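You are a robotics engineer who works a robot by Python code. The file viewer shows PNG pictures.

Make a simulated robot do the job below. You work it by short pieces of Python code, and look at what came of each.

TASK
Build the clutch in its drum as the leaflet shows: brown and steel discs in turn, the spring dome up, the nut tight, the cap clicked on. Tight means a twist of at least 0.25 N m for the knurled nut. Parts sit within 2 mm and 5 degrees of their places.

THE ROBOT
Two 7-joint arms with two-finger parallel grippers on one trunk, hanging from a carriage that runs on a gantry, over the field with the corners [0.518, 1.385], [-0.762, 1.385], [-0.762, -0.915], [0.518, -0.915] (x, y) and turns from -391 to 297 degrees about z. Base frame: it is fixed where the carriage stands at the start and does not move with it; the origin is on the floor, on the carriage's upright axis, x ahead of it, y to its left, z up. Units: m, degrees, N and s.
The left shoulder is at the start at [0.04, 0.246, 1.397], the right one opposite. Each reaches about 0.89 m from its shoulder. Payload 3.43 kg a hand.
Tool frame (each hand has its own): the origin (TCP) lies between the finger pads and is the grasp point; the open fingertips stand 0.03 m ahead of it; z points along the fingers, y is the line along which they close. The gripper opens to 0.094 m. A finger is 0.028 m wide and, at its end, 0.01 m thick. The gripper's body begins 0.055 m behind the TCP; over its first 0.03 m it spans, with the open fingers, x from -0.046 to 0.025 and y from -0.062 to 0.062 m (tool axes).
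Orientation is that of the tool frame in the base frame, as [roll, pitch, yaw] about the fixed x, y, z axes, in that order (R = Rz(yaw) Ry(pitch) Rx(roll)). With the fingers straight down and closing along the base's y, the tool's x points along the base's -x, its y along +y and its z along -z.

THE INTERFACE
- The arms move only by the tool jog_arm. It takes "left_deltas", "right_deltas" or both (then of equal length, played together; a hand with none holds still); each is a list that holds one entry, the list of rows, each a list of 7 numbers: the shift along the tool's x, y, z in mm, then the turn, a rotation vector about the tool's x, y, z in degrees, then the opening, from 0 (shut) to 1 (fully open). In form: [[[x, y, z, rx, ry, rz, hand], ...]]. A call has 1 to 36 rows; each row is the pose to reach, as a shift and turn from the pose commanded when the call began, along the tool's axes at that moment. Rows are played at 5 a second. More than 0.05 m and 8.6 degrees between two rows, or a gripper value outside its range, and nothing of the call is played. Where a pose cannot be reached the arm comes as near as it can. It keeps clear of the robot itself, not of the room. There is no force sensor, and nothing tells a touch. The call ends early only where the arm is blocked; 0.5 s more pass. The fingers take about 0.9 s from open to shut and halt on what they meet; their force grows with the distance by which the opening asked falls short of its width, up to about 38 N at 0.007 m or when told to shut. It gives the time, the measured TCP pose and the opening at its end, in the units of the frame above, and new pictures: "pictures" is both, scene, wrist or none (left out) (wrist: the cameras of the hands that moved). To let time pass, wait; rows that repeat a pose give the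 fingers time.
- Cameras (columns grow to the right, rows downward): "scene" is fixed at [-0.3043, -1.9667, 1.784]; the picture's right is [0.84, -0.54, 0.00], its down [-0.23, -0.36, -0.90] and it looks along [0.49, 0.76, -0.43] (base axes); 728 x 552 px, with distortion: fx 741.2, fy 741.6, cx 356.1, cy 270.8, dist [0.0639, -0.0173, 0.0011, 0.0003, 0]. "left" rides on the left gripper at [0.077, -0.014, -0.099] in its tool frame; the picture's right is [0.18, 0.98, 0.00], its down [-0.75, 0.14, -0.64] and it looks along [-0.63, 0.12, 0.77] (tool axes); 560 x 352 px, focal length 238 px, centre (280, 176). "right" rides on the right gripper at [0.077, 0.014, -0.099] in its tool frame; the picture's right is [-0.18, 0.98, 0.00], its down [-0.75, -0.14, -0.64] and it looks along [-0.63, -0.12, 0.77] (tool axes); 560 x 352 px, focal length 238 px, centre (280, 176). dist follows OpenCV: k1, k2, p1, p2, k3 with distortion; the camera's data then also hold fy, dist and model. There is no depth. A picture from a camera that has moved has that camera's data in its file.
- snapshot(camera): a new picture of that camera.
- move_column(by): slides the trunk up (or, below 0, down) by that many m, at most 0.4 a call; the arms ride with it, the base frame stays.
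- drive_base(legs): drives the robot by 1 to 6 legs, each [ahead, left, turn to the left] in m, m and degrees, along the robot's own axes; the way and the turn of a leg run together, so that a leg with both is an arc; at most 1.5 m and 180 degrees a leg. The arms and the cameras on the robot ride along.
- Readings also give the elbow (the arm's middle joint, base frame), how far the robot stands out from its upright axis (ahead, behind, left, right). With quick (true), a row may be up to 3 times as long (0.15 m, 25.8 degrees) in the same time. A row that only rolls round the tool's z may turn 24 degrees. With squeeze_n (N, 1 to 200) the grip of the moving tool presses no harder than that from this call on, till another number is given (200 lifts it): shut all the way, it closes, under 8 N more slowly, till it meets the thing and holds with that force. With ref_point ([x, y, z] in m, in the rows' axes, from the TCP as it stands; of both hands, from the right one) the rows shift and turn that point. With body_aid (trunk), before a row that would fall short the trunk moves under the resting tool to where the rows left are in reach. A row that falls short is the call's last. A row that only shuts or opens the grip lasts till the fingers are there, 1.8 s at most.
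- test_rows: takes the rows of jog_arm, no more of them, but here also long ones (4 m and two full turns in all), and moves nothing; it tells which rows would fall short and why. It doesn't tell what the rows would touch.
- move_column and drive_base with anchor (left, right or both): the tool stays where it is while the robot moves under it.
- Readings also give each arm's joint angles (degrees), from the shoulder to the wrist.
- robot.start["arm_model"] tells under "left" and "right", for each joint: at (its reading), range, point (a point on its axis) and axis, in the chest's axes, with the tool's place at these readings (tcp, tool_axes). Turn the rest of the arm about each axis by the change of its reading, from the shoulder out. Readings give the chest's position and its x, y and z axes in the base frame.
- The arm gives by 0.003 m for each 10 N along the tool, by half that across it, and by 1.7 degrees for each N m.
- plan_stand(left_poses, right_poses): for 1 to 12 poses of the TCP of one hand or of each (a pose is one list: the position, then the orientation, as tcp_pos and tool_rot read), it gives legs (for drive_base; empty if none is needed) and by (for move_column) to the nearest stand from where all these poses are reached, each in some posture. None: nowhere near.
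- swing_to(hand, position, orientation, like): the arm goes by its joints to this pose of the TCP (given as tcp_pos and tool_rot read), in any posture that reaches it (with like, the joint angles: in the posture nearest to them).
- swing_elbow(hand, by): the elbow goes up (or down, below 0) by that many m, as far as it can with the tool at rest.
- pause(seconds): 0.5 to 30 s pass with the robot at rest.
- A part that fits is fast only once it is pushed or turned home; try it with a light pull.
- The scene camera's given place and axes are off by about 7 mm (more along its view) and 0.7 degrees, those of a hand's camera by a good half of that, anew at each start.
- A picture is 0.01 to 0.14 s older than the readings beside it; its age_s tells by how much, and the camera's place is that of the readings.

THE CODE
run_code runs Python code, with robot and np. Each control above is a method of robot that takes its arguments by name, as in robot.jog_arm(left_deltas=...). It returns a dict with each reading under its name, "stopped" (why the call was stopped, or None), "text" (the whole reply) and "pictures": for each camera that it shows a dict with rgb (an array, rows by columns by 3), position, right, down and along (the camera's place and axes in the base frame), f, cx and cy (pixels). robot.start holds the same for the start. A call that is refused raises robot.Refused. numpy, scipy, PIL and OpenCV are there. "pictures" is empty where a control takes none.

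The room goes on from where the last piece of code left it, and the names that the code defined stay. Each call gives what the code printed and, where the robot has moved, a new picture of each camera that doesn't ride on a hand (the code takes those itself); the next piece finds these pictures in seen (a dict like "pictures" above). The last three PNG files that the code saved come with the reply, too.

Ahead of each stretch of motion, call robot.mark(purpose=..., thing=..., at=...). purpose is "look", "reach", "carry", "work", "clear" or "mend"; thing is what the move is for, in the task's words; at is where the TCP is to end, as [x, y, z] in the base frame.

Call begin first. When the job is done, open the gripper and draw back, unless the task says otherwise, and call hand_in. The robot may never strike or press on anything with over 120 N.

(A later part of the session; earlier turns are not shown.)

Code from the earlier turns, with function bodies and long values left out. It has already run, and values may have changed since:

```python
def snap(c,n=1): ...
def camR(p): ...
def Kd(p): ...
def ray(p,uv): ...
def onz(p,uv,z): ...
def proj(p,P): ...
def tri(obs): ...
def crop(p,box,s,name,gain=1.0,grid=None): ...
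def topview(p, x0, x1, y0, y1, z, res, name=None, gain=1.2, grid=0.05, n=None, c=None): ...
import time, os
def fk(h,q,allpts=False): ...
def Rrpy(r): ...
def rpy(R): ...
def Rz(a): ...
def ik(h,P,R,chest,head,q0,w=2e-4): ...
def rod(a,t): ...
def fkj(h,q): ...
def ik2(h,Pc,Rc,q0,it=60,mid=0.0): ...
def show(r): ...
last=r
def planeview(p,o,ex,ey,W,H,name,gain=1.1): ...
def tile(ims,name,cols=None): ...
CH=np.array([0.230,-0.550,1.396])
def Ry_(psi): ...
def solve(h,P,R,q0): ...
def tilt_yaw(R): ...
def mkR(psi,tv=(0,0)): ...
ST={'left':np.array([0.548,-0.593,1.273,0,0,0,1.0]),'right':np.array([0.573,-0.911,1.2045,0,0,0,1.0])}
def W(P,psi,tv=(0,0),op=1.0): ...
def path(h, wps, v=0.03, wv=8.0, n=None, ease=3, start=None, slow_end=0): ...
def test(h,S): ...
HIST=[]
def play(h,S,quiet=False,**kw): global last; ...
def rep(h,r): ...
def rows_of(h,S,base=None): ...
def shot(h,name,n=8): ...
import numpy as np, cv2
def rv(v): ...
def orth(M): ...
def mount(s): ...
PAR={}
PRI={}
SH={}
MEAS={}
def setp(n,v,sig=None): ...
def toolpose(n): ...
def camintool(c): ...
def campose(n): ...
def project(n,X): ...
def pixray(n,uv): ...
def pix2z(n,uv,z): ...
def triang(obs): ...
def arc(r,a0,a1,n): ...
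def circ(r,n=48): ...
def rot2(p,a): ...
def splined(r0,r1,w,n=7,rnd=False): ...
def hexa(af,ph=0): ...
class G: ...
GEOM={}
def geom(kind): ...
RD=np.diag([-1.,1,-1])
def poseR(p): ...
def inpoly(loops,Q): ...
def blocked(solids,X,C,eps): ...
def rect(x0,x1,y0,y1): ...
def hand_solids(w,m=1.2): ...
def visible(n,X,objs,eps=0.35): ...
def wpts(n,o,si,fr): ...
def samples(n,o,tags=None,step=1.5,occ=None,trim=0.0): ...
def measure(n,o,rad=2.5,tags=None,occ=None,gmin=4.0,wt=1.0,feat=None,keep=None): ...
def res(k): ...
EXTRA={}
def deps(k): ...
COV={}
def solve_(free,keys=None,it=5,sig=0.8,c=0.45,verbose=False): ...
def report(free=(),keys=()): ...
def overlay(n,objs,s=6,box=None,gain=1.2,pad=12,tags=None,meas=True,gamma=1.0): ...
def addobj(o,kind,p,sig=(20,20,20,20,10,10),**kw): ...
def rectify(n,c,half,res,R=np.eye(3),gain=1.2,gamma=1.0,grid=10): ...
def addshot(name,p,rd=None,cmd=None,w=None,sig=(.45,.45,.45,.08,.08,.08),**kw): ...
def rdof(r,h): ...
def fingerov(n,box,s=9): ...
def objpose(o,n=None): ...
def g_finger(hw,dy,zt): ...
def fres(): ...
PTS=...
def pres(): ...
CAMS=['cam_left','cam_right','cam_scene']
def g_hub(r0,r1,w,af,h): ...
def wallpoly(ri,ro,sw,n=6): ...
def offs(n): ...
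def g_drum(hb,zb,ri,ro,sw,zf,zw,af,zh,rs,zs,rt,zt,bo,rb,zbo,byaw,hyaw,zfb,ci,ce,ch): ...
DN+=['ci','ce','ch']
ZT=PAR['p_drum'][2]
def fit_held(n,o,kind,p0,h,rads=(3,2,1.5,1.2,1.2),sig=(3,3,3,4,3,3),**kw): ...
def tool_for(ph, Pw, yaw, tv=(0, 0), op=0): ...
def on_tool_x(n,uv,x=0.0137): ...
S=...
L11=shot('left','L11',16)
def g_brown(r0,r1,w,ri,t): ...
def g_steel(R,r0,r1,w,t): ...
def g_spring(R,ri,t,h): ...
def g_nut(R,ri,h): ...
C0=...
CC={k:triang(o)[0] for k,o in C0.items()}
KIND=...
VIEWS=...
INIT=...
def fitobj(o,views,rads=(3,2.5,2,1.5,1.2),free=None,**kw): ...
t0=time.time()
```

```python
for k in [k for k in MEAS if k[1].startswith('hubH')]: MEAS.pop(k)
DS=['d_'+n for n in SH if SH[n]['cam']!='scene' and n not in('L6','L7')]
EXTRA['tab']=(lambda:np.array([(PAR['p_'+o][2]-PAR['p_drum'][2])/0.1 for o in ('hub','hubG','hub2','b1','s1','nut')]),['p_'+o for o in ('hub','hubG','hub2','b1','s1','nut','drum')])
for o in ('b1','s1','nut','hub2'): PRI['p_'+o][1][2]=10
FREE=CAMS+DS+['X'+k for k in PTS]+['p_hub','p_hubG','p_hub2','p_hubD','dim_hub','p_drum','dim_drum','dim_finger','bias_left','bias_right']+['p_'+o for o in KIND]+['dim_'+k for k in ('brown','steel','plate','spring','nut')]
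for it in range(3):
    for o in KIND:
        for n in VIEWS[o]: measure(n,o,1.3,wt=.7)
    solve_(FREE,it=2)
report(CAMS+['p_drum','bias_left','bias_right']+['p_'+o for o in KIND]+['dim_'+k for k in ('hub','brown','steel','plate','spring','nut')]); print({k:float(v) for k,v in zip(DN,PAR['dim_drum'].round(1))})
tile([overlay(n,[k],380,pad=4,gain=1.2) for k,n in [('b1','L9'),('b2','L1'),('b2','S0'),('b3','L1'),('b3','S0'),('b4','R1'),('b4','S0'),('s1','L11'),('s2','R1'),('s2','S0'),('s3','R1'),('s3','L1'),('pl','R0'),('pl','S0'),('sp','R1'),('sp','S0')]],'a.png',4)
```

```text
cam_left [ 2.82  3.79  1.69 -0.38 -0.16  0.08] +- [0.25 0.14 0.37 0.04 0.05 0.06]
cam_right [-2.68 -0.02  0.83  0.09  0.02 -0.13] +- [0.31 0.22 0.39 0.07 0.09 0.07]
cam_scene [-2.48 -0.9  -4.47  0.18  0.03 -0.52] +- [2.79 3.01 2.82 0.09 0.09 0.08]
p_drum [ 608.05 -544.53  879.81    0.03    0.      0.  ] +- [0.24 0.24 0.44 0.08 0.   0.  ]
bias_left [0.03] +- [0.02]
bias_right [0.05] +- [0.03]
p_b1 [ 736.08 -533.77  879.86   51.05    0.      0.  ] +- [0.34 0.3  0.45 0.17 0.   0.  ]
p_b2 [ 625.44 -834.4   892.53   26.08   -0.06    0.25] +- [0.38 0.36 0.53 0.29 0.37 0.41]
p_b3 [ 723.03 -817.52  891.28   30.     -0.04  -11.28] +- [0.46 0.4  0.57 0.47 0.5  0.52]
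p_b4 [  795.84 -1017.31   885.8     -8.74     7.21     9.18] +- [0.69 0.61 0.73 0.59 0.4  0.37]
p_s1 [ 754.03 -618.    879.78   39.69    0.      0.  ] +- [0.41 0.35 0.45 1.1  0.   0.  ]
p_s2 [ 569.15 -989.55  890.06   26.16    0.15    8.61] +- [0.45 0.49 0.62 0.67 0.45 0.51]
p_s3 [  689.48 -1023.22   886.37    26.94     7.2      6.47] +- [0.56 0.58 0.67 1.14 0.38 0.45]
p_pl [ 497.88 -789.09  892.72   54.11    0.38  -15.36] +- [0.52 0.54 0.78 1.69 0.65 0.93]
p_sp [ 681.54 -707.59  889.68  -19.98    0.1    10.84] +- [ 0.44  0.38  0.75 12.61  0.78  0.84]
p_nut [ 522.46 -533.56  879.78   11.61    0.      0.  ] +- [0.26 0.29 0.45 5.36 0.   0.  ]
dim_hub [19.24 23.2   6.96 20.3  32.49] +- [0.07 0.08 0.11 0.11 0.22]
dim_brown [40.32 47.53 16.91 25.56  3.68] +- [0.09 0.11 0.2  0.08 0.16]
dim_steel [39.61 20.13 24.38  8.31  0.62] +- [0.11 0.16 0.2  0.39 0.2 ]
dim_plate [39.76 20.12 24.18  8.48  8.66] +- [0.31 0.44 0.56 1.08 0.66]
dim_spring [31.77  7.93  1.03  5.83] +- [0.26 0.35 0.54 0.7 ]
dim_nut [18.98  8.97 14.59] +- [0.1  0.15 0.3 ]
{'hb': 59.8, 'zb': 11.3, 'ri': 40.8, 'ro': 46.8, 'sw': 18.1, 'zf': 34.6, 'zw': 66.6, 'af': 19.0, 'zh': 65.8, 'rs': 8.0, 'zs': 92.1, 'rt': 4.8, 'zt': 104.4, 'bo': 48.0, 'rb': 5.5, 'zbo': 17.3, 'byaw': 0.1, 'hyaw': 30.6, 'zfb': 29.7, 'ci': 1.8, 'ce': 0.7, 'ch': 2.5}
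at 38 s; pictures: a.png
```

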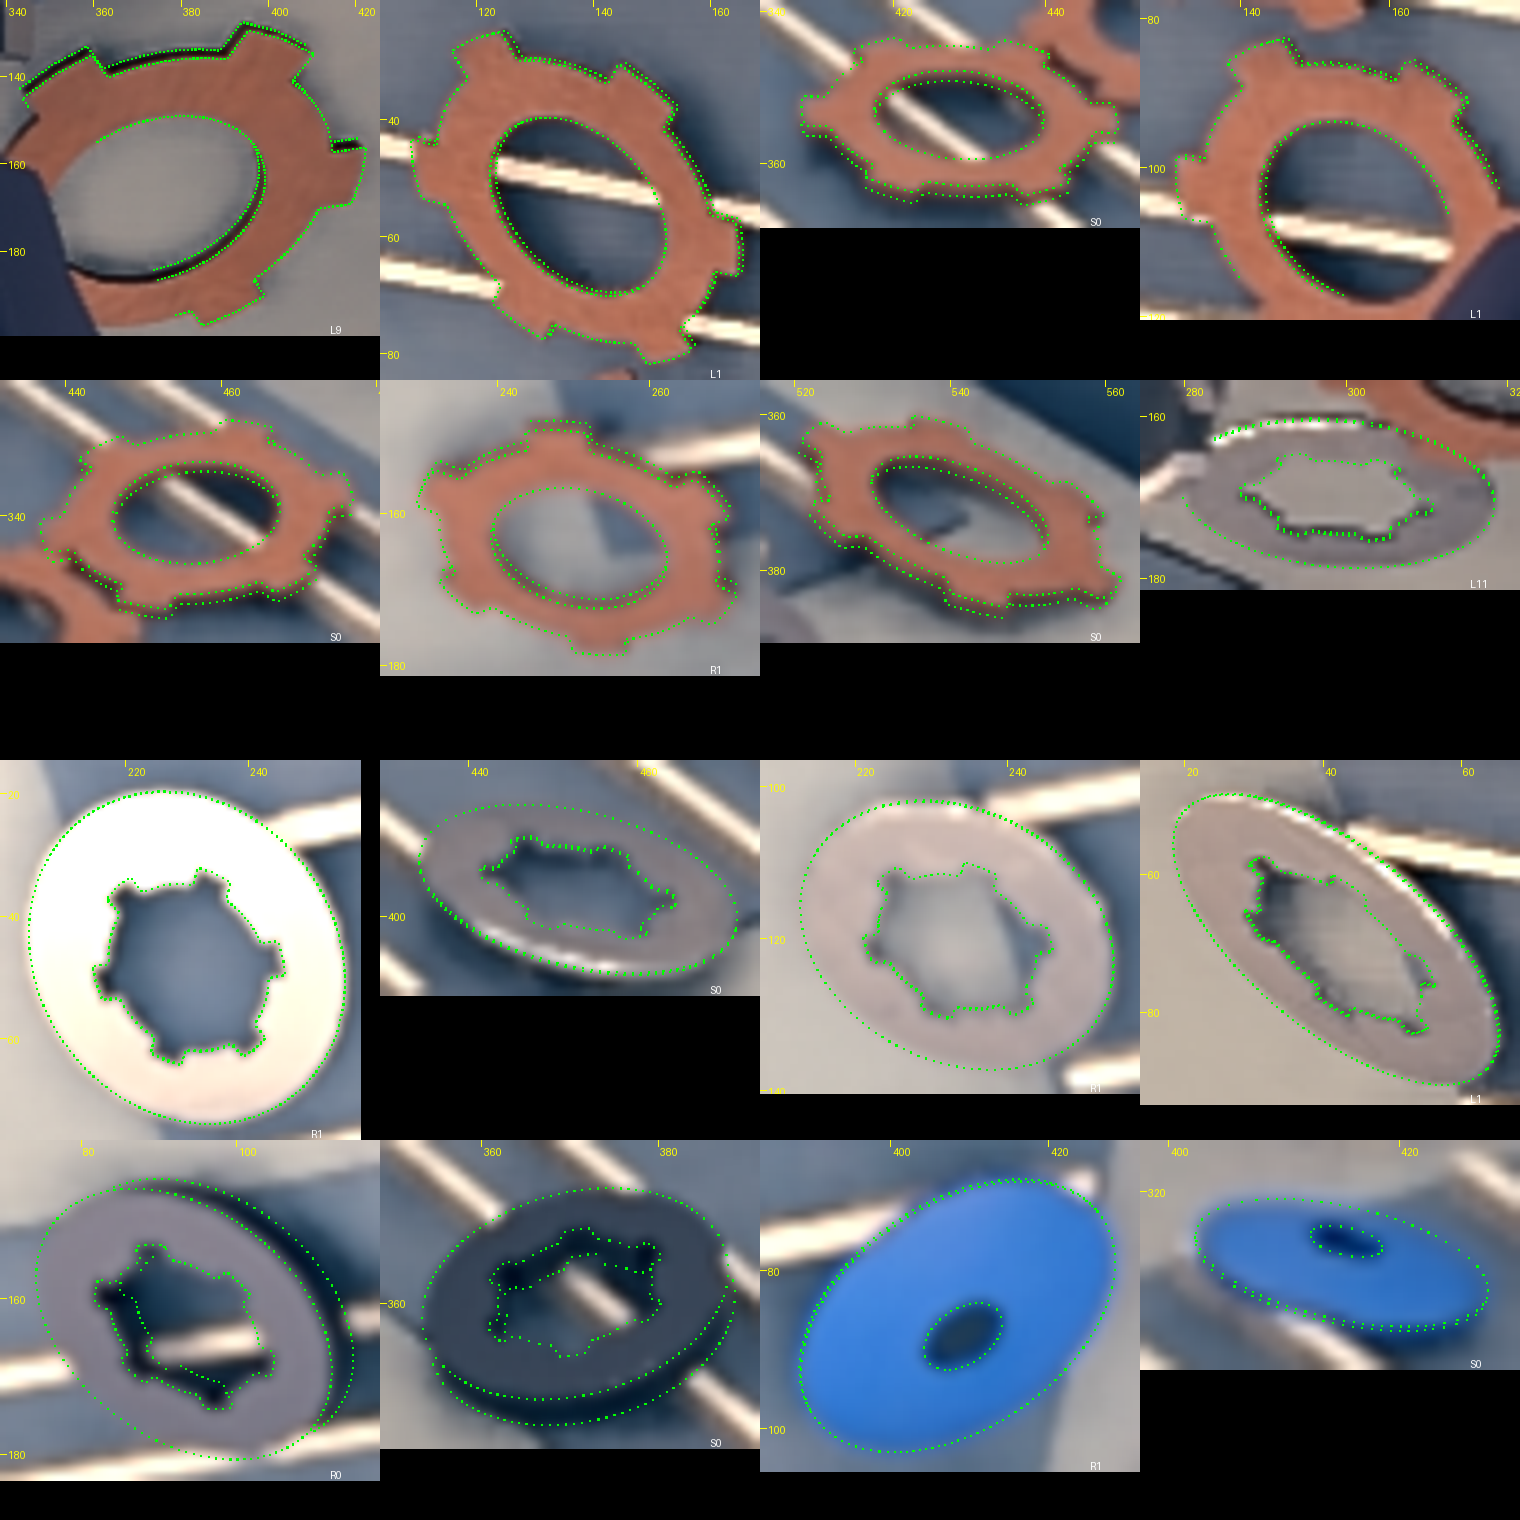

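```python
qR=np.array(last['right_joint angles'])
pre=np.array([0.6254,-0.8344,0.975])
for P,ps in [(pre,86),([0.6254,-0.8344,0.92],86),([0.608,-0.5445,1.03],90),([0.608,-0.5445,0.975],90),([0.796,-1.017,0.92],0),([0.569,-0.99,0.92],0),([0.736,-0.534,0.91],111),([0.498,-0.789,0.925],0)]:
    print(P,solve('right',P,Ry_(ps),[85,52,-115,108,-62,-10,55]))
qt=solve('right',pre,Ry_(86),[85,52,-115,108,-62,-10,55])[0]
for s in np.linspace(0,1,11):
    q=qR+(qt-qR)*s;P,T,J,pts=fkj('right',q);print((P+CH).round(3),T[:,2].round(2),(pts[3]+CH).round(2))
S=path('right',[W([0.60,-0.89,1.06],50),W(pre,86)],v=0.03)
test('right',S)
S2_=path('right',[W([0.60,-0.89,1.06],50),W(pre,86),W([0.6254,-0.8344,0.92],86),W([0.62,-0.75,1.02],88),W([0.608,-0.5445,1.03],90),W([0.608,-0.5445,0.975],90)],v=0.03); print(len(S2_))
test('right',S2_);
```

```text
[ 0.6254 -0.8344  0.975 ] (array([  86.7273,   53.4858, -115.8675,  111.8636,  -63.914 ,  -12.0689,
         60.0127]), np.float64(3.9884857758565355e-16), np.float64(20.086039715533765), array([ 0.4931, -1.0518,  1.3697]))
[0.6254, -0.8344, 0.92] (array([  75.8004,   51.7209, -111.2299,  104.805 ,  -60.3764,  -16.4072,
         54.3971]), np.float64(3.4160702270173055e-16), np.float64(23.623589320926996), array([ 0.4929, -1.0441,  1.328 ]))
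[0.608, -0.5445, 1.03] (array([  99.2373,    4.2809, -118.773 ,  105.0263,  -60.6232,    1.9581,
         98.8862]), np.float64(2.3344586089831894e-16), np.float64(23.376806425780117), array([ 0.6079, -0.7941,  1.4358]))
[0.608, -0.5445, 0.975] (array([  89.6798,    4.2729, -118.6258,   99.0118,  -61.6895,   -4.6224,
         93.6451]), np.float64(1.3547469533883065e-16), np.float64(22.310505026612276), array([ 0.6098, -0.7941,  1.3792]))
[0.796, -1.017, 0.92] (array([  76.6683,   39.0951, -113.4937,   45.4732,  -59.216 ,   13.7639,
        102.3702]), np.float64(1.7654718444162433e-16), np.float64(24.784002374485915), array([ 0.5406, -0.9876,  1.3192]))
[0.569, -0.99, 0.92] (array([ 60.899 ,  76.3391, -96.3266, 105.3772, -57.7356, -15.1181,
       115.0283]), np.float64(2.706396183849826e-16), np.float64(26.26441874191294), array([ 0.3647, -1.1181,  1.3395]))
[0.736, -0.534, 0.91] (array([  76.3096,   -3.6364, -113.8316,   56.9605,  -63.4884,    0.4884,
         42.5942]), np.float64(2.333433285468382e-16), np.float64(19.363621266792432), array([ 0.5938, -0.7462,  1.3042]))
[0.498, -0.789, 0.925] (array([  70.0494,   53.8821, -113.4915,  125.912 ,  -62.572 ,  -32.0676,
        156.543 ]), np.float64(1.5684551620632892e-16), np.float64(18.08802951528338), array([ 0.4753, -1.053 ,  1.3083]))
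[ 0.572 -0.911  1.203] [-0.  0. -1.] [ 0.35 -1.07  1.58]
[ 0.571 -0.948  1.19 ] [ 0.05  0.06 -1.  ] [ 0.32 -1.1   1.55]
[ 0.567 -0.968  1.165] [ 0.09  0.13 -0.99] [ 0.29 -1.12  1.51]
[ 0.566 -0.969  1.131] [ 0.11  0.2  -0.97] [ 0.28 -1.13  1.47]
[ 0.568 -0.953  1.096] [ 0.1   0.26 -0.96] [ 0.29 -1.14  1.42]
[ 0.573 -0.923  1.062] [ 0.08  0.32 -0.95] [ 0.3  -1.13  1.38]
[ 0.58  -0.888  1.033] [ 0.05  0.34 -0.94] [ 0.33 -1.13  1.35]
[ 0.588 -0.854  1.009] [ 0.01  0.33 -0.95] [ 0.37 -1.12  1.34]
[ 0.596 -0.83   0.991] [-0.02  0.27 -0.96] [ 0.41 -1.1   1.33]
[ 0.607 -0.822  0.979] [-0.03  0.16 -0.99] [ 0.46 -1.08  1.34]
[ 0.625 -0.834  0.975] [-0. -0. -1.] [ 0.49 -1.05  1.37]
right hand would fall short: row 14 (row 14: joint 1, 2 at its end (1 is at the shoulder); short by 0.005 m and 1.0 degrees; another posture of the arm reaches the last pose; with body_aid the robot looks for a place from which the rows are in reach)
29
right hand would fall short: row 13, 14, 15, 16, 17, 18, 19, 20, 21, 22, 23, 24, 25, 26, 27, 28, 29 (row 13: joint 1, 2 at its end (1 is at the shoulder); short by 0.022 m and 1.0 degrees; another posture of the arm reaches the last pose; with body_aid the robot looks for a place from which the rows are in reach)
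at 38 s; pictures: scene
```

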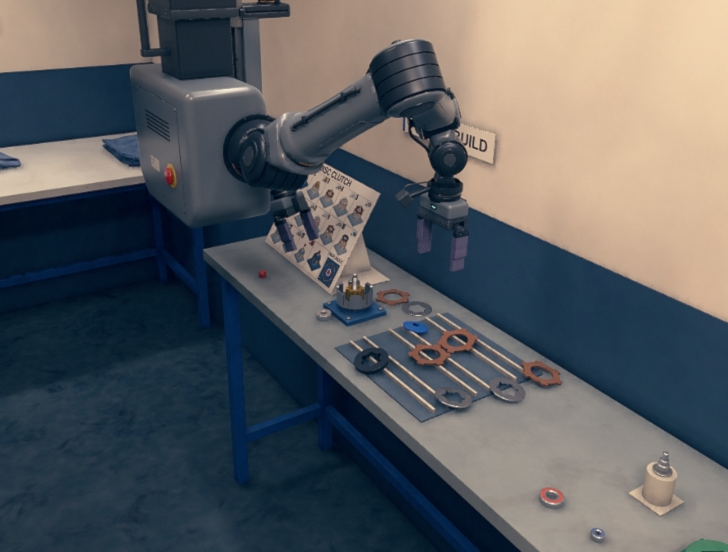

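```python
robot.mark(purpose='reach',thing='brown disc',at=[0.6254,-0.8344,0.921])
pre=np.array([0.6254,-0.8344,0.982])
r=robot.swing_to(hand='right',position=list(map(float,pre)),orientation=list(map(float,rpy(Ry_(86)))),like=[float(x) for x in qt]); last=r
ST['right']=W(pre,86); HIST.append(('right',ST['right'].copy(),r)); rep('right',r)
R2=shot('right','R2',12); addshot('R2',R2,R2['rd'],R2['st']); SH['R2']['objs']=[]
for rad in (3,2,1.5,1.2):
    for o in ('b2','b3','sp'): measure('R2',o,rad)
    solve_(['d_R2','p_b2','p_b3','p_sp'])
report(['d_R2','p_b2','p_b3','p_sp'],[('R2',o) for o in ('b2','b3','sp')]); print(offs('R2')*[1e3,1e3,1e3,1,1,1,1])
tile([overlay('R2',['b2','b3','sp','fA','fB'],1500,pad=15)],'a.png')
```

```text
right stopped: None t 41.8 cmd [ 0.6254 -0.8344  0.982  86.      0.      0.      1.    ] 
  err mm [-0.4 -0.2  0. ] deg [-0.11 -0.09 -0.1 ] open 0.094 q [85.4, 54.5, -112.3, 112.8, -66.6, -12.5, 60.4] chest [0.2305, -0.5512, 1.3945]
d_R2 [ 0.28 -0.55  0.05 -0.01  0.01 -0.05] +- [0.15 0.16 0.2  0.07 0.07 0.06]
p_b2 [ 625.45 -834.42  892.5    26.14   -0.23   -0.05] +- [0.11 0.1  0.17 0.11 0.22 0.24]
p_b3 [ 723.   -817.31  891.45   30.     -0.01  -11.6 ] +- [0.15 0.14 0.2  0.19 0.36 0.3 ]
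p_sp [ 681.51 -707.61  889.63  -17.89    0.38   10.71] +- [0.23 0.24 0.35 4.89 0.59 0.5 ]
('R2', 'b2') 585 mad 0.22 in 0.86
('R2', 'b3') 356 mad 0.25 in 0.74
('R2', 'sp') 92 mad 0.26 in 0.89
[-0.2412 -0.6486  0.6895 -0.1797 -0.1034 -0.1251  0.    ]
at 42 s; pictures: scene, a.png
```

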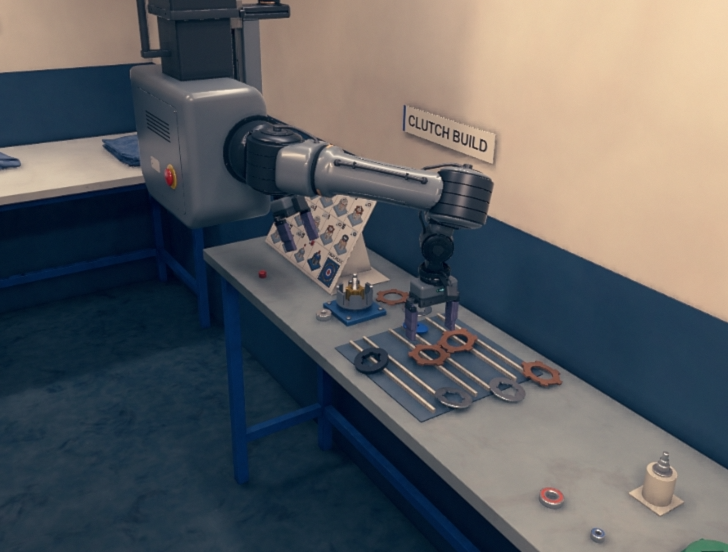

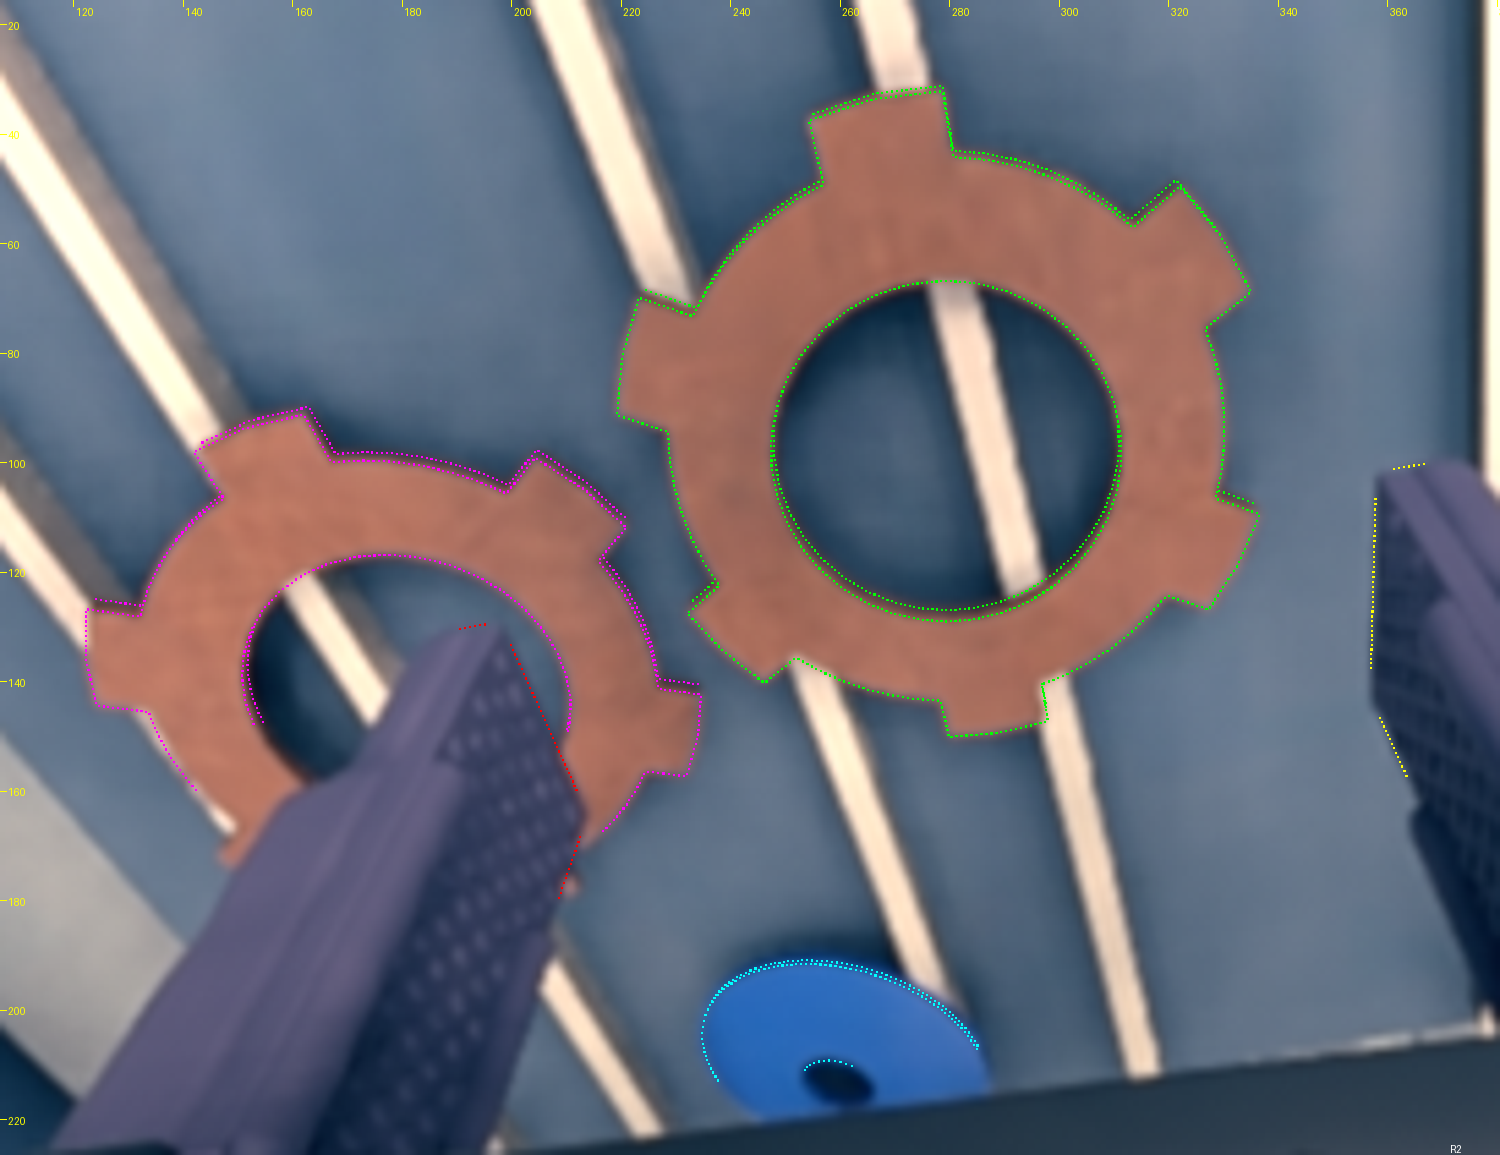

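```python
p=PAR['p_b2']; o=offs('R2')*[1,1,0.5,1,1,1,0]
g=W([p[0]*1e-3,p[1]*1e-3,0.9205],p[3]+60)-o
a=g.copy();a[2]+=0.025
S=path('right',[a,g],v=0.016,slow_end=2); S[:,6]=1
c=g.copy();c[6]=0
play('right',np.vstack([S,c,c,c]))
R3=shot('right','R3'); addshot('R3',R3,R3['rd'],R3['st'])
p3=fit_held('R3','h3','brown',[0,0,-28,0,0,0],'right')
tile([overlay('R3',['h3','fA','fB'],1300,pad=15)],'a.png')
```

```text
right stopped: None t 45.0 cmd [ 0.6257 -0.8338  0.9202 86.3178  0.1034  0.1251  0.    ] 
  err mm [-0.2 -0.2  1.3] deg [ 0.11  0.06 -0.02] open 0.0797 q [77.9, 51.2, -113.7, 105.3, -59.5, -15.4, 55.0] chest [0.2303, -0.5513, 1.3945]
   ["right joints allow a turn about the tool's z of: [120.0, -230.0]"]
p_h3 [  1.16  -0.12 -28.94  -0.08  -0.39   0.43] +- [0.07 0.04 0.14 0.08 0.18 0.16]
('R3', 'h3') 613 mad 0.20 in 0.92
at 45 s; pictures: scene, a.png
```

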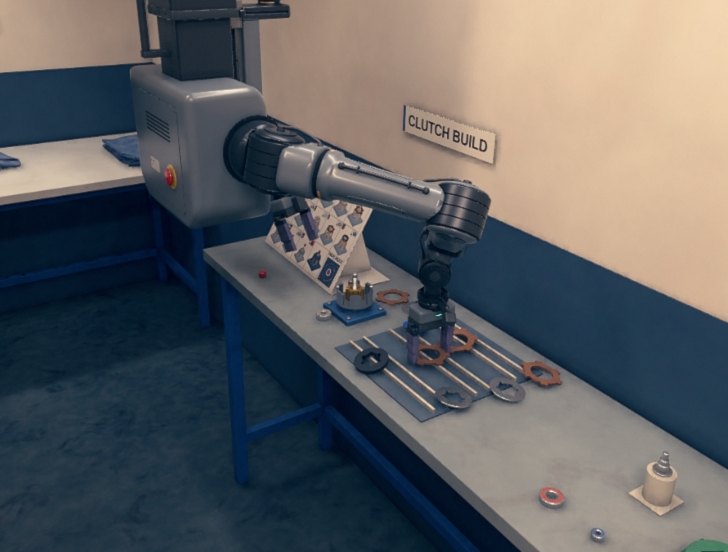

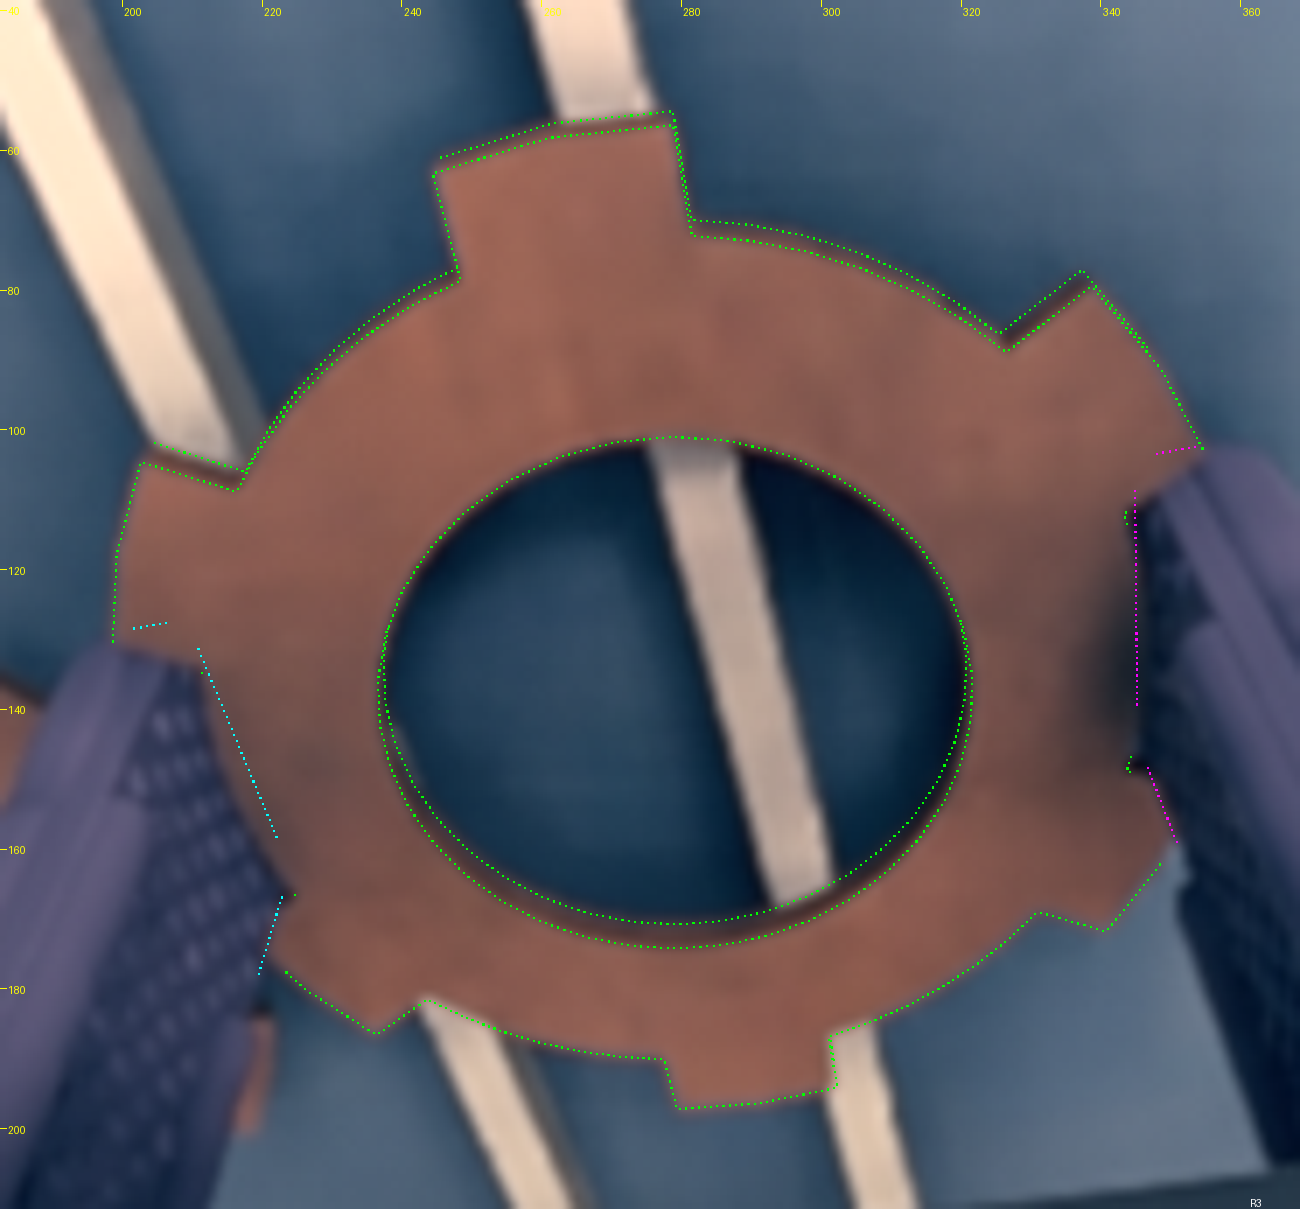

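```python
robot.mark(purpose='carry',thing='brown disc',at=[0.608,-0.5445,0.978])
g=ST['right'].copy(); g[2]+=0.012
play('right',path('right',[g],n=4,ease=2))
R4=shot('right','R4'); addshot('R4',R4,R4['rd'],R4['st'])
p4=fit_held('R4','h4','brown',p3,'right')
tile([overlay('R4',['h4','fA','fB'],1000,pad=15)],'a.png')
```

```text
right stopped: None t 46.1 cmd [ 0.6257 -0.8338  0.9322 86.3178  0.1034  0.1251  0.    ] 
  err mm [-0.8 -0.  -0.1] deg [ 0.11  0.06 -0.02] open 0.0797 q [79.8, 51.7, -114.4, 106.7, -60.2, -14.7, 56.1] chest [0.2317, -0.5503, 1.3958]
   ["right joints allow a turn about the tool's z of: [120.0, -230.0]"]
p_h4 [  1.14  -0.14 -28.89  -0.11  -0.41   0.49] +- [0.07 0.04 0.14 0.08 0.18 0.16]
('R4', 'h4') 621 mad 0.19 in 0.90
at 46 s; pictures: scene, a.png
```

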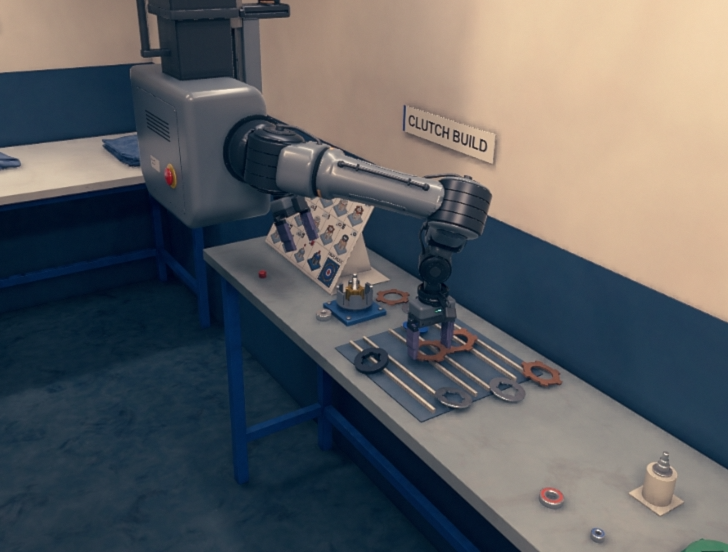

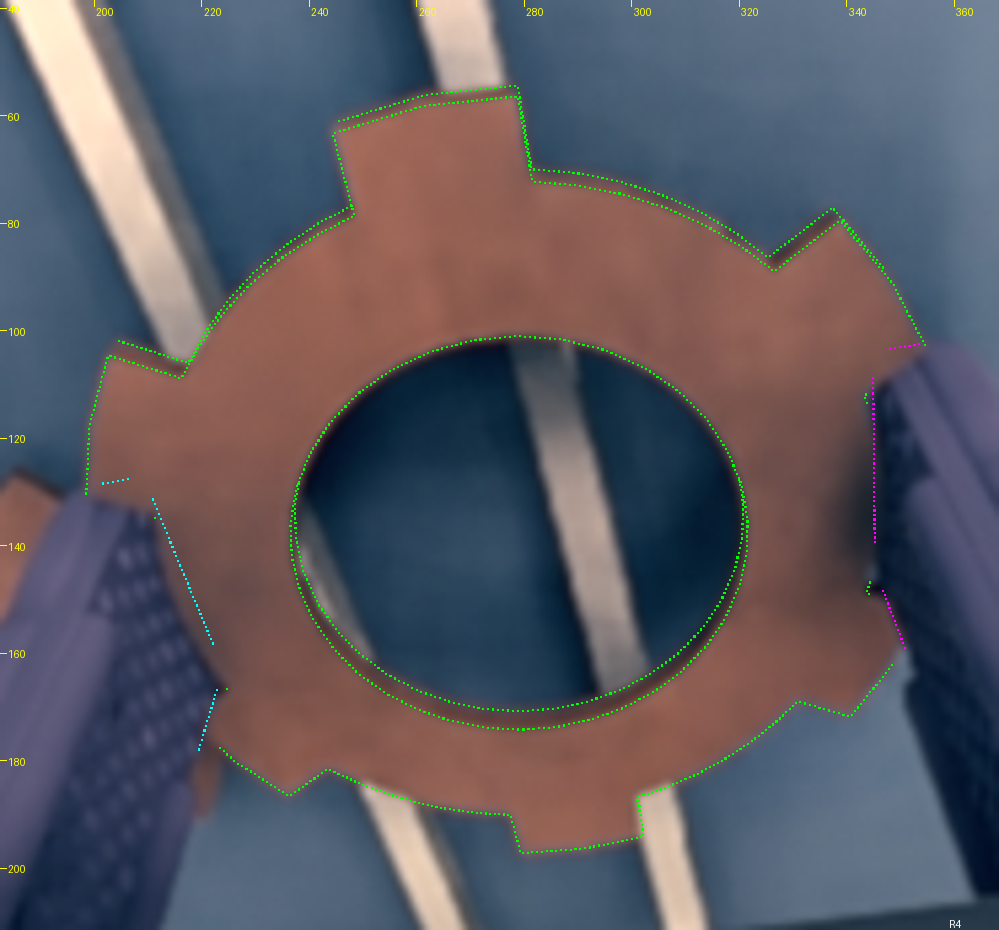

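```python
DR=PAR['p_drum'].copy(); ZT=DR[2]
def carry_path(h,g,via,v=0.03):
    top=g.copy(); top[2]=1.035
    d=np.array(via[-1][:2])-g[:2]; d/=np.linalg.norm(d)
    w1=top.copy(); w1[:2]+=d*0.05; w1[2]=1.036; w2=top.copy(); w2[2]=1.022; w2[:2]+=d*0.004
    S=path(h,list(via)+[w1,w2,g],v=v,slow_end=3); S[:,6]=ST[h][6]; return S
ph=np.array([0.7,-0.1,-28.4,-0.1,0,0])
g=tool_for(ph,[DR[0],DR[1],ZT+75],90)-offs('R2')*[1,1,.5,0,0,0,0]; print(g)
S=carry_path('right',g,[W([0.622,-0.79,0.995],87,op=0)]); print(S[:,:4].round(3))
t=test('right',S)
```

```text
[ 0.6082 -0.5446  0.9829 90.1     0.      0.      0.    ]
[[ 0.625 -0.83   0.94  86.375]
 [ 0.625 -0.822  0.956 86.499]
 [ 0.623 -0.808  0.979 86.721]
 [ 0.622 -0.787  0.996 87.044]
 [ 0.62  -0.762  1.007 87.518]
 [ 0.619 -0.736  1.015 88.062]
 [ 0.617 -0.71   1.022 88.612]
 [ 0.616 -0.683  1.028 89.129]
 [ 0.614 -0.656  1.032 89.577]
 [ 0.613 -0.628  1.035 89.917]
 [ 0.611 -0.601  1.036 90.092]
 [ 0.61  -0.574  1.034 90.1  ]
 [ 0.609 -0.553  1.026 90.1  ]
 [ 0.608 -0.546  1.01  90.1  ]
 [ 0.608 -0.545  0.996 90.1  ]
 [ 0.608 -0.545  0.987 90.1  ]
 [ 0.608 -0.545  0.983 90.1  ]]
every row is in reach
at 46 s; pictures: scene
```

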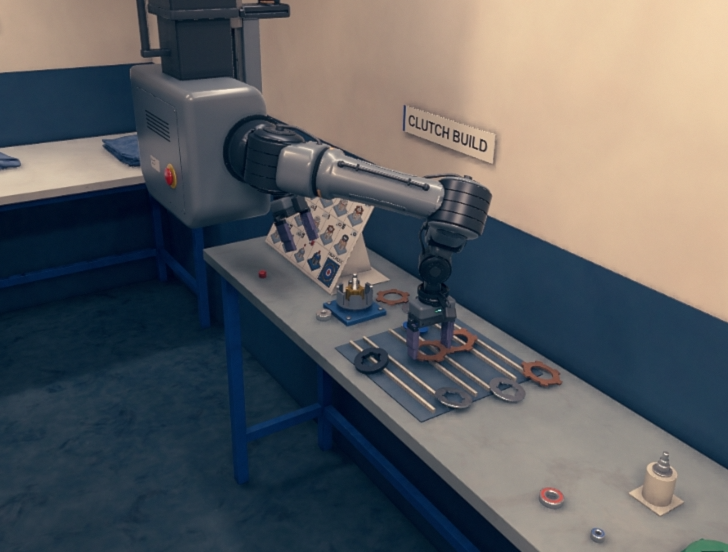

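```python
play('right',S)
def two_views(tag,kind,p0,stack=(),n=12,rads=(3,2,1.5,1.2,1.2)):
    rn,ln='R'+tag,'L'+tag+'w'
    pr=shot('right',rn,n); addshot(rn,pr,pr['rd'],pr['st'])
    pl=shot('left',ln,n); addshot(ln,pl,pl['rd'],pl['st'],**{'with':{'right':rn}})
    o='h'+tag; addobj(o,kind,p0,(3,3,3,4,3,3),held='right')
    objs=[o,'drum','hubD']+list(stack); SH[rn]['objs']=objs; SH[ln]['objs']=objs
    keys=[(m,x) for m in (rn,ln) for x in (o,'drum','hubD')]
    for rad in rads:
        for m,x in keys: measure(m,x,rad,gmin=3.5)
        solve_(['d_'+rn,'d_'+ln,'p_'+o],keys=keys,it=3,c=max(.45,rad/3))
    report(['d_'+rn,'d_'+ln,'p_'+o],keys); return rel_drum(o,rn)
def rel_drum(o,n):
    R,P=objpose(o,n); Rd,Pd=objpose('drum'); t,y=tilt_yaw(Rd.T@R@RD); rel=np.r_[(P-Pd)*1e3,y,t]; print('rel drum',rel.round(2)); return rel
rel=two_views('5','brown',p4)
tile([overlay('R5',['drum','h5','hubD'],800,pad=8,gain=1.3),overlay('L5w',['drum','h5','hubD'],800,pad=8,gain=1.3)],'a.png')
```

```text
right stopped: None t 49.9 cmd [ 0.6082 -0.5446  0.9829 90.1     0.      0.      0.    ] 
  err mm [-0.6 -2.1 -0.1] deg [ 0.3 -0.1 -0. ] open 0.0797 q [85.4, 6.8, -112.3, 98.9, -67.9, -8.0, 91.2] chest [0.2298, -0.5512, 1.3977]
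   ["right joints allow a turn about the tool's z of: [80.0, -280.0]"]
d_R5 [ 0.28 -1.22  0.17 -0.03 -0.05  0.05] +- [0.06 0.06 0.11 0.05 0.05 0.05]
d_L5w [-0.38  0.46 -0.03 -0.    0.06  0.01] +- [0.25 0.26 0.26 0.06 0.06 0.06]
p_h5 [  1.15  -0.11 -29.1   -0.06  -0.24   0.45] +- [0.06 0.04 0.11 0.08 0.16 0.14]
('R5', 'h5') 583 mad 0.23 in 0.91
('R5', 'drum') 760 mad 0.22 in 0.77
('R5', 'hubD') 150 mad 0.59 in 0.51
('L5w', 'h5') 197 mad 0.20 in 0.91
('L5w', 'drum') 557 mad 0.19 in 0.90
('L5w', 'hubD') 38 mad 0.29 in 0.92
rel drum [ 0.4  -0.32 73.93 90.05 -0.19 -0.4 ]
at 50 s; pictures: scene, a.png
```

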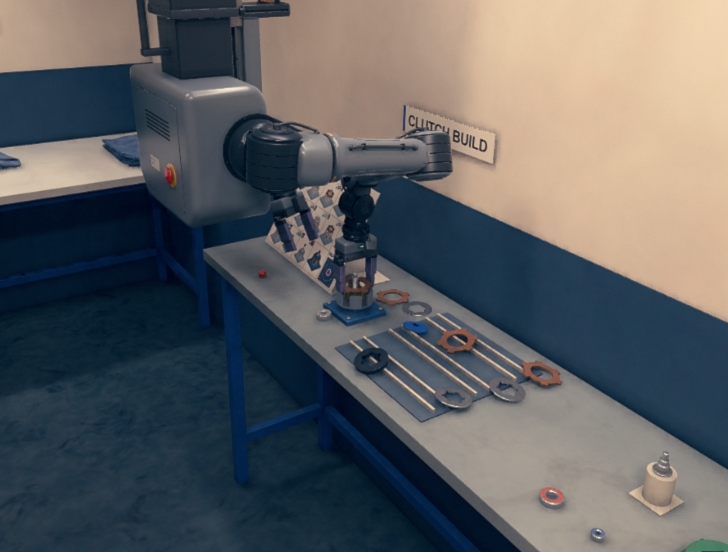

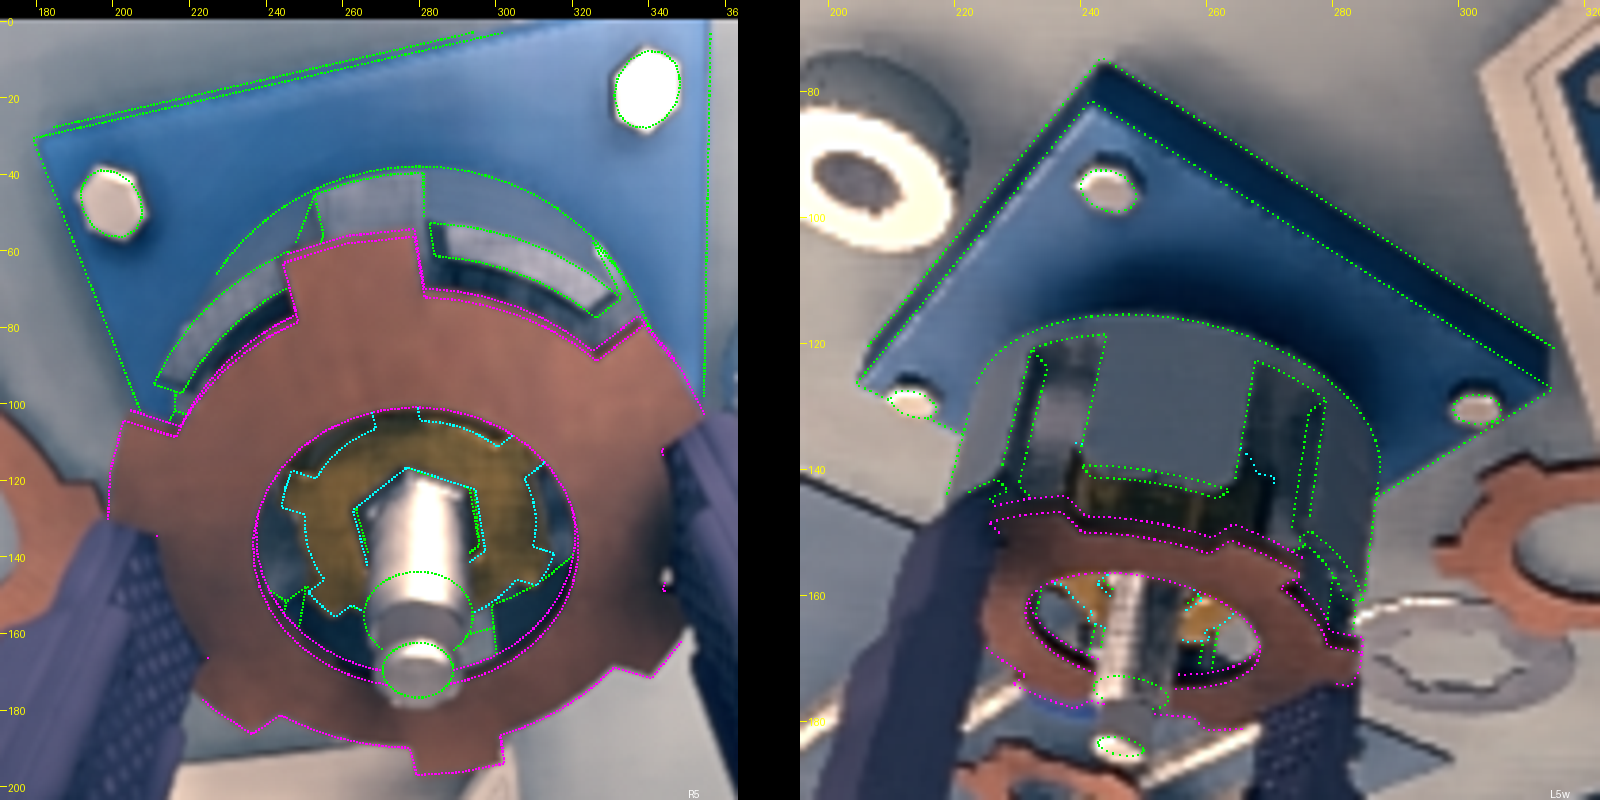

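```python
DTAGS=['base','baseb','bolt','foot','wall','wallb','wallv','floor','tip','hexb','hexv']
for k in [('R3','h3'),('R4','h4')]: MEAS.pop(k,None)
def glob(extra_free=(),it=3,remeasure=()):
    used=set().union(*[deps(k) for k in MEAS])
    free=[f for f in PAR if (f in used or f.startswith('X')) and f not in('p_fA','p_fB','bias_scene')]
    for i in range(it):
        for n,o in remeasure: measure(n,o,1.3,gmin=3.5,tags=DTAGS if o=='drum' else None)
        solve_(free,it=2)
    return free
rm=[(m,x) for m in ('R5','L5w') for x in ('h5','drum','hubD')]+[('R2','b2'),('R2','b3'),('R2','fA'),('R2','fB'),('L11','drum'),('L11','hubD'),('L9','drum'),('L4','drum'),('L8','drum'),('L10','drum')]
t0=time.time(); glob(remeasure=rm); print(time.time()-t0)
report(CAMS+['p_drum','p_hubD','p_h5','d_R5','d_R2','bias_left','bias_right','dim_finger']+['dim_'+k for k in ('hub','brown')],rm); print({k:float(v) for k,v in zip(DN,PAR['dim_drum'].round(1))})
rel=rel_drum('h5','R5'); print(offs('R5')*[1e3,1e3,1e3,1,1,1,1])
tile([overlay('R5',['drum','h5','hubD'],1200,pad=8,gain=1.5)],'a.png')
```

```text
7.746383905410767
cam_left [ 3.12  3.81  1.35 -0.37 -0.18  0.1 ] +- [0.23 0.13 0.33 0.04 0.04 0.05]
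cam_right [-2.4  -0.05  0.4   0.09  0.02 -0.14] +- [0.24 0.18 0.33 0.05 0.06 0.06]
cam_scene [-2.72 -1.19 -3.63  0.18  0.02 -0.53] +- [2.74 2.91 2.65 0.09 0.08 0.08]
p_drum [ 607.86 -544.31  880.34    0.      0.      0.  ] +- [0.18 0.18 0.34 0.07 0.   0.  ]
p_hubD [ 0.14 -0.12 34.87 30.33  0.06 -0.04] +- [0.16 0.18 0.24 0.39 0.25 0.25]
p_h5 [  0.73  -0.09 -28.3   -0.03  -0.28   0.34] +- [0.18 0.07 0.34 0.1  0.17 0.16]
d_R5 [ 0.11 -0.65 -0.08 -0.03 -0.03  0.05] +- [0.19 0.26 0.23 0.06 0.06 0.06]
d_R2 [ 0.09 -0.01 -0.02  0.01  0.01 -0.05] +- [0.27 0.3  0.3  0.07 0.07 0.07]
bias_left [0.02] +- [0.01]
bias_right [0.09] +- [0.02]
dim_finger [13.64  0.39 30.01] +- [0.11 0.1  0.23]
dim_hub [19.29 23.27  7.05 20.31 32.3 ] +- [0.06 0.08 0.11 0.09 0.2 ]
dim_brown [40.23 47.49 16.74 25.45  3.51] +- [0.06 0.07 0.08 0.04 0.11]
('R5', 'h5') 590 mad 0.19 in 0.91
('R5', 'drum') 722 mad 0.19 in 0.80
('R5', 'hubD') 150 mad 0.35 in 0.77
('L5w', 'h5') 196 mad 0.16 in 0.92
('L5w', 'drum') 530 mad 0.17 in 0.92
('L5w', 'hubD') 38 mad 0.25 in 0.92
('R2', 'b2') 585 mad 0.16 in 0.85
('R2', 'b3') 361 mad 0.20 in 0.74
('R2', 'fA') 33 mad 0.13 in 1.00
('R2', 'fB') 27 mad 0.24 in 0.85
('L11', 'drum') 644 mad 0.16 in 0.93
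('L11', 'hubD') 86 mad 0.25 in 0.84
('L9', 'drum') 1033 mad 0.19 in 0.86
('L4', 'drum') 897 mad 0.14 in 0.93
('L8', 'drum') 917 mad 0.17 in 0.87
('L10', 'drum') 1068 mad 0.18 in 0.89
{'hb': 59.7, 'zb': 11.3, 'ri': 40.8, 'ro': 46.8, 'sw': 18.1, 'zf': 34.5, 'zw': 66.4, 'af': 19.0, 'zh': 65.9, 'rs': 8.1, 'zs': 92.6, 'rt': 5.0, 'zt': 104.8, 'bo': 47.9, 'rb': 5.6, 'zbo': 17.2, 'byaw': 0.1, 'hyaw': 30.4, 'zfb': 29.5, 'ci': 1.8, 'ce': 0.9, 'ch': 2.5}
rel drum [ 0.39 -0.41 73.94 90.1  -0.08 -0.42]
[-0.104  -0.988  -0.2799  0.044   0.2633 -0.1372  0.    ]
at 50 s; pictures: a.png
```

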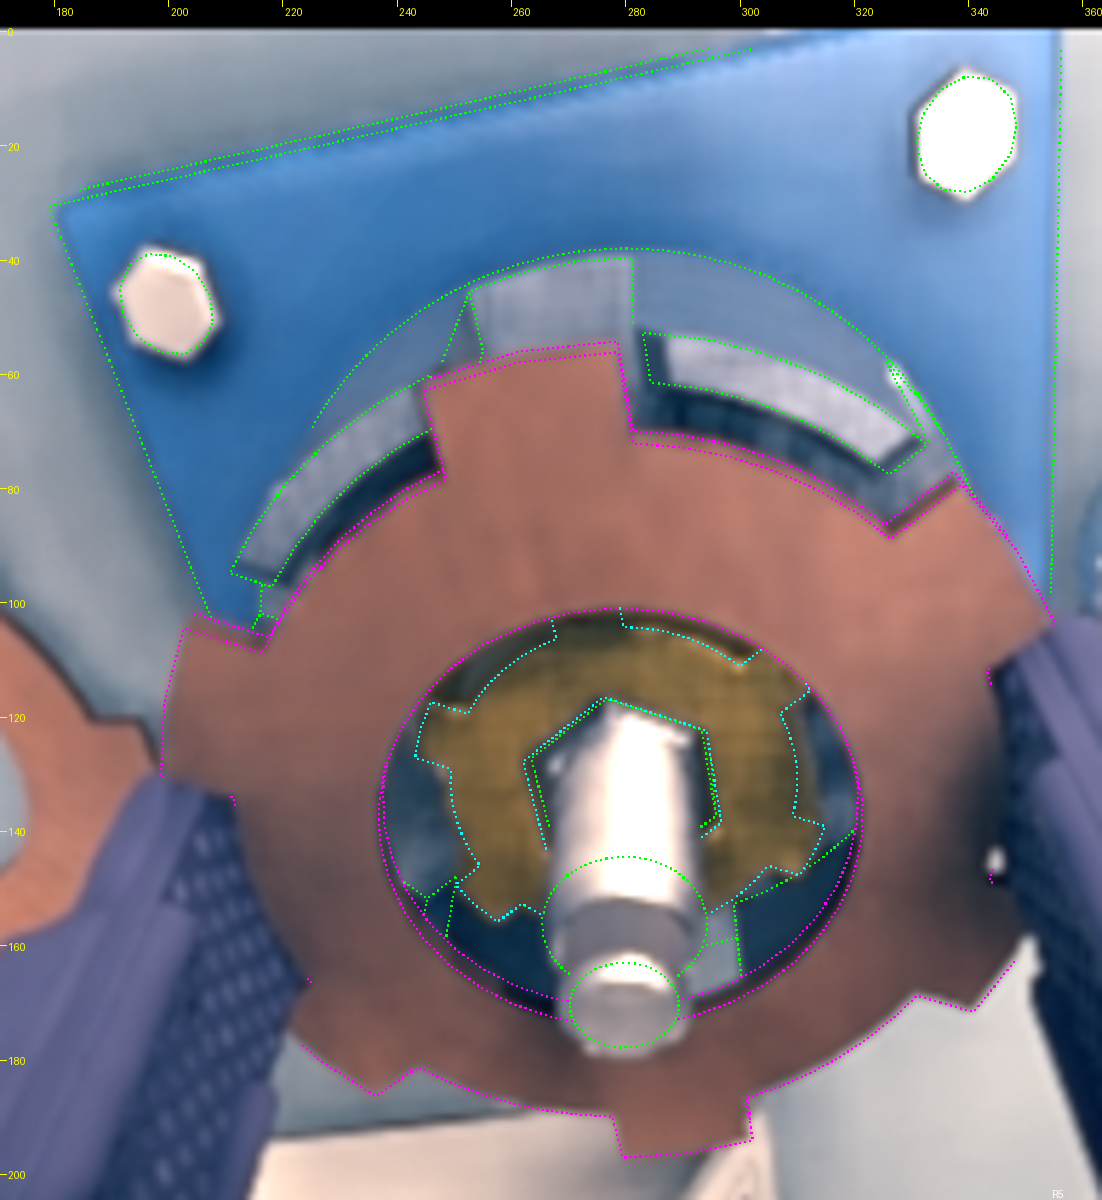

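```python
def lower_to(rel,ztarget,yaw,h='right',usetilt=False):
    g=ST[h].copy(); g[0]-=rel[0]*1e-3; g[1]-=rel[1]*1e-3; g[2]+=(ztarget-rel[2])*1e-3; g[3]+=((yaw-rel[3]+30)%60-30)
    if usetilt: g[4:6]-=rel[4:6]
    return g
g=lower_to(rel,68.5,30)
S=path('right',[g],n=4,ease=1.5); o=g.copy(); o[6]=1
play('right',np.vstack([S,g]))
robot.mark(purpose='clear',thing='brown disc',at=[0.608,-0.5445,1.03])
play('right',np.vstack([o,o]))
def look_in(tag,kind,z,stack=(),right=True,n=12,yaw=30):
    rn,ln='R'+tag,'L'+tag+'w'; ms=[ln]
    if right: pr=shot('right',rn,n); addshot(rn,pr,pr['rd'],pr['st']); ms.append(rn)
    pl=shot('left',ln,n); addshot(ln,pl,pl['rd'],pl['st'],**({'with':{'right':rn}} if right else {}))
    o='in'+tag; addobj(o,kind,[0,0,z,yaw,0,0],(1,1,3,2,3,3),on='drum')
    for m in ms: SH[m]['objs']=[o,'drum','hubD']+list(stack)
    keys=[(m,x) for m in ms for x in (o,'drum','hubD')]
    for rad in (2.5,2,1.5,1.2):
        for m,x in keys: measure(m,x,rad,gmin=3.5,tags=DTAGS if x=='drum' else (['top','topi'] if x==o else None))
        solve_(['d_'+m for m in ms]+['p_'+o],keys=keys,it=3,c=max(.45,rad/3))
    report(['p_'+o],[(m,o) for m in ms])
    tile([overlay(m,[o],780,box=bx,gain=1.5,tags=['top','topi']) for m,bx in zip(ms,[(205,100,300,195),(190,20,370,200)])],'a.png')
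    return o
stack=[look_in('6','brown',34.5)]
```

```text
right stopped: None t 51.0 cmd [ 0.6078 -0.5442  0.9774 89.9958  0.      0.      0.    ] 
  err mm [-0.9 -0.1  0.8] deg [0.3 0.  0.1] open 0.0797 q [85.0, 6.7, -112.5, 98.4, -67.6, -8.3, 90.9] chest [0.2297, -0.5511, 1.3978]
   ["right joints allow a turn about the tool's z of: [80.0, -280.0]"]
right stopped: None t 52.0 cmd [ 0.6078 -0.5442  0.9774 89.9958  0.      0.      1.    ] 
  err mm [-0.8 -0.1  0.8] deg [0.3 0.  0.1] open 0.0937 q [84.9, 6.7, -112.5, 98.4, -67.6, -8.3, 90.9] chest [0.2298, -0.5512, 1.3977]
   ["right joints allow a turn about the tool's z of: [80.0, -280.0]"]
p_in6 [ 0.45 -0.18 34.56 29.78  0.48  0.02] +- [0.09 0.14 0.28 0.21 0.43 0.38]
('L6w', 'in6') 45 mad 0.30 in 0.71
('R6', 'in6') 218 mad 0.40 in 0.68
at 52 s; pictures: scene, a.png
```

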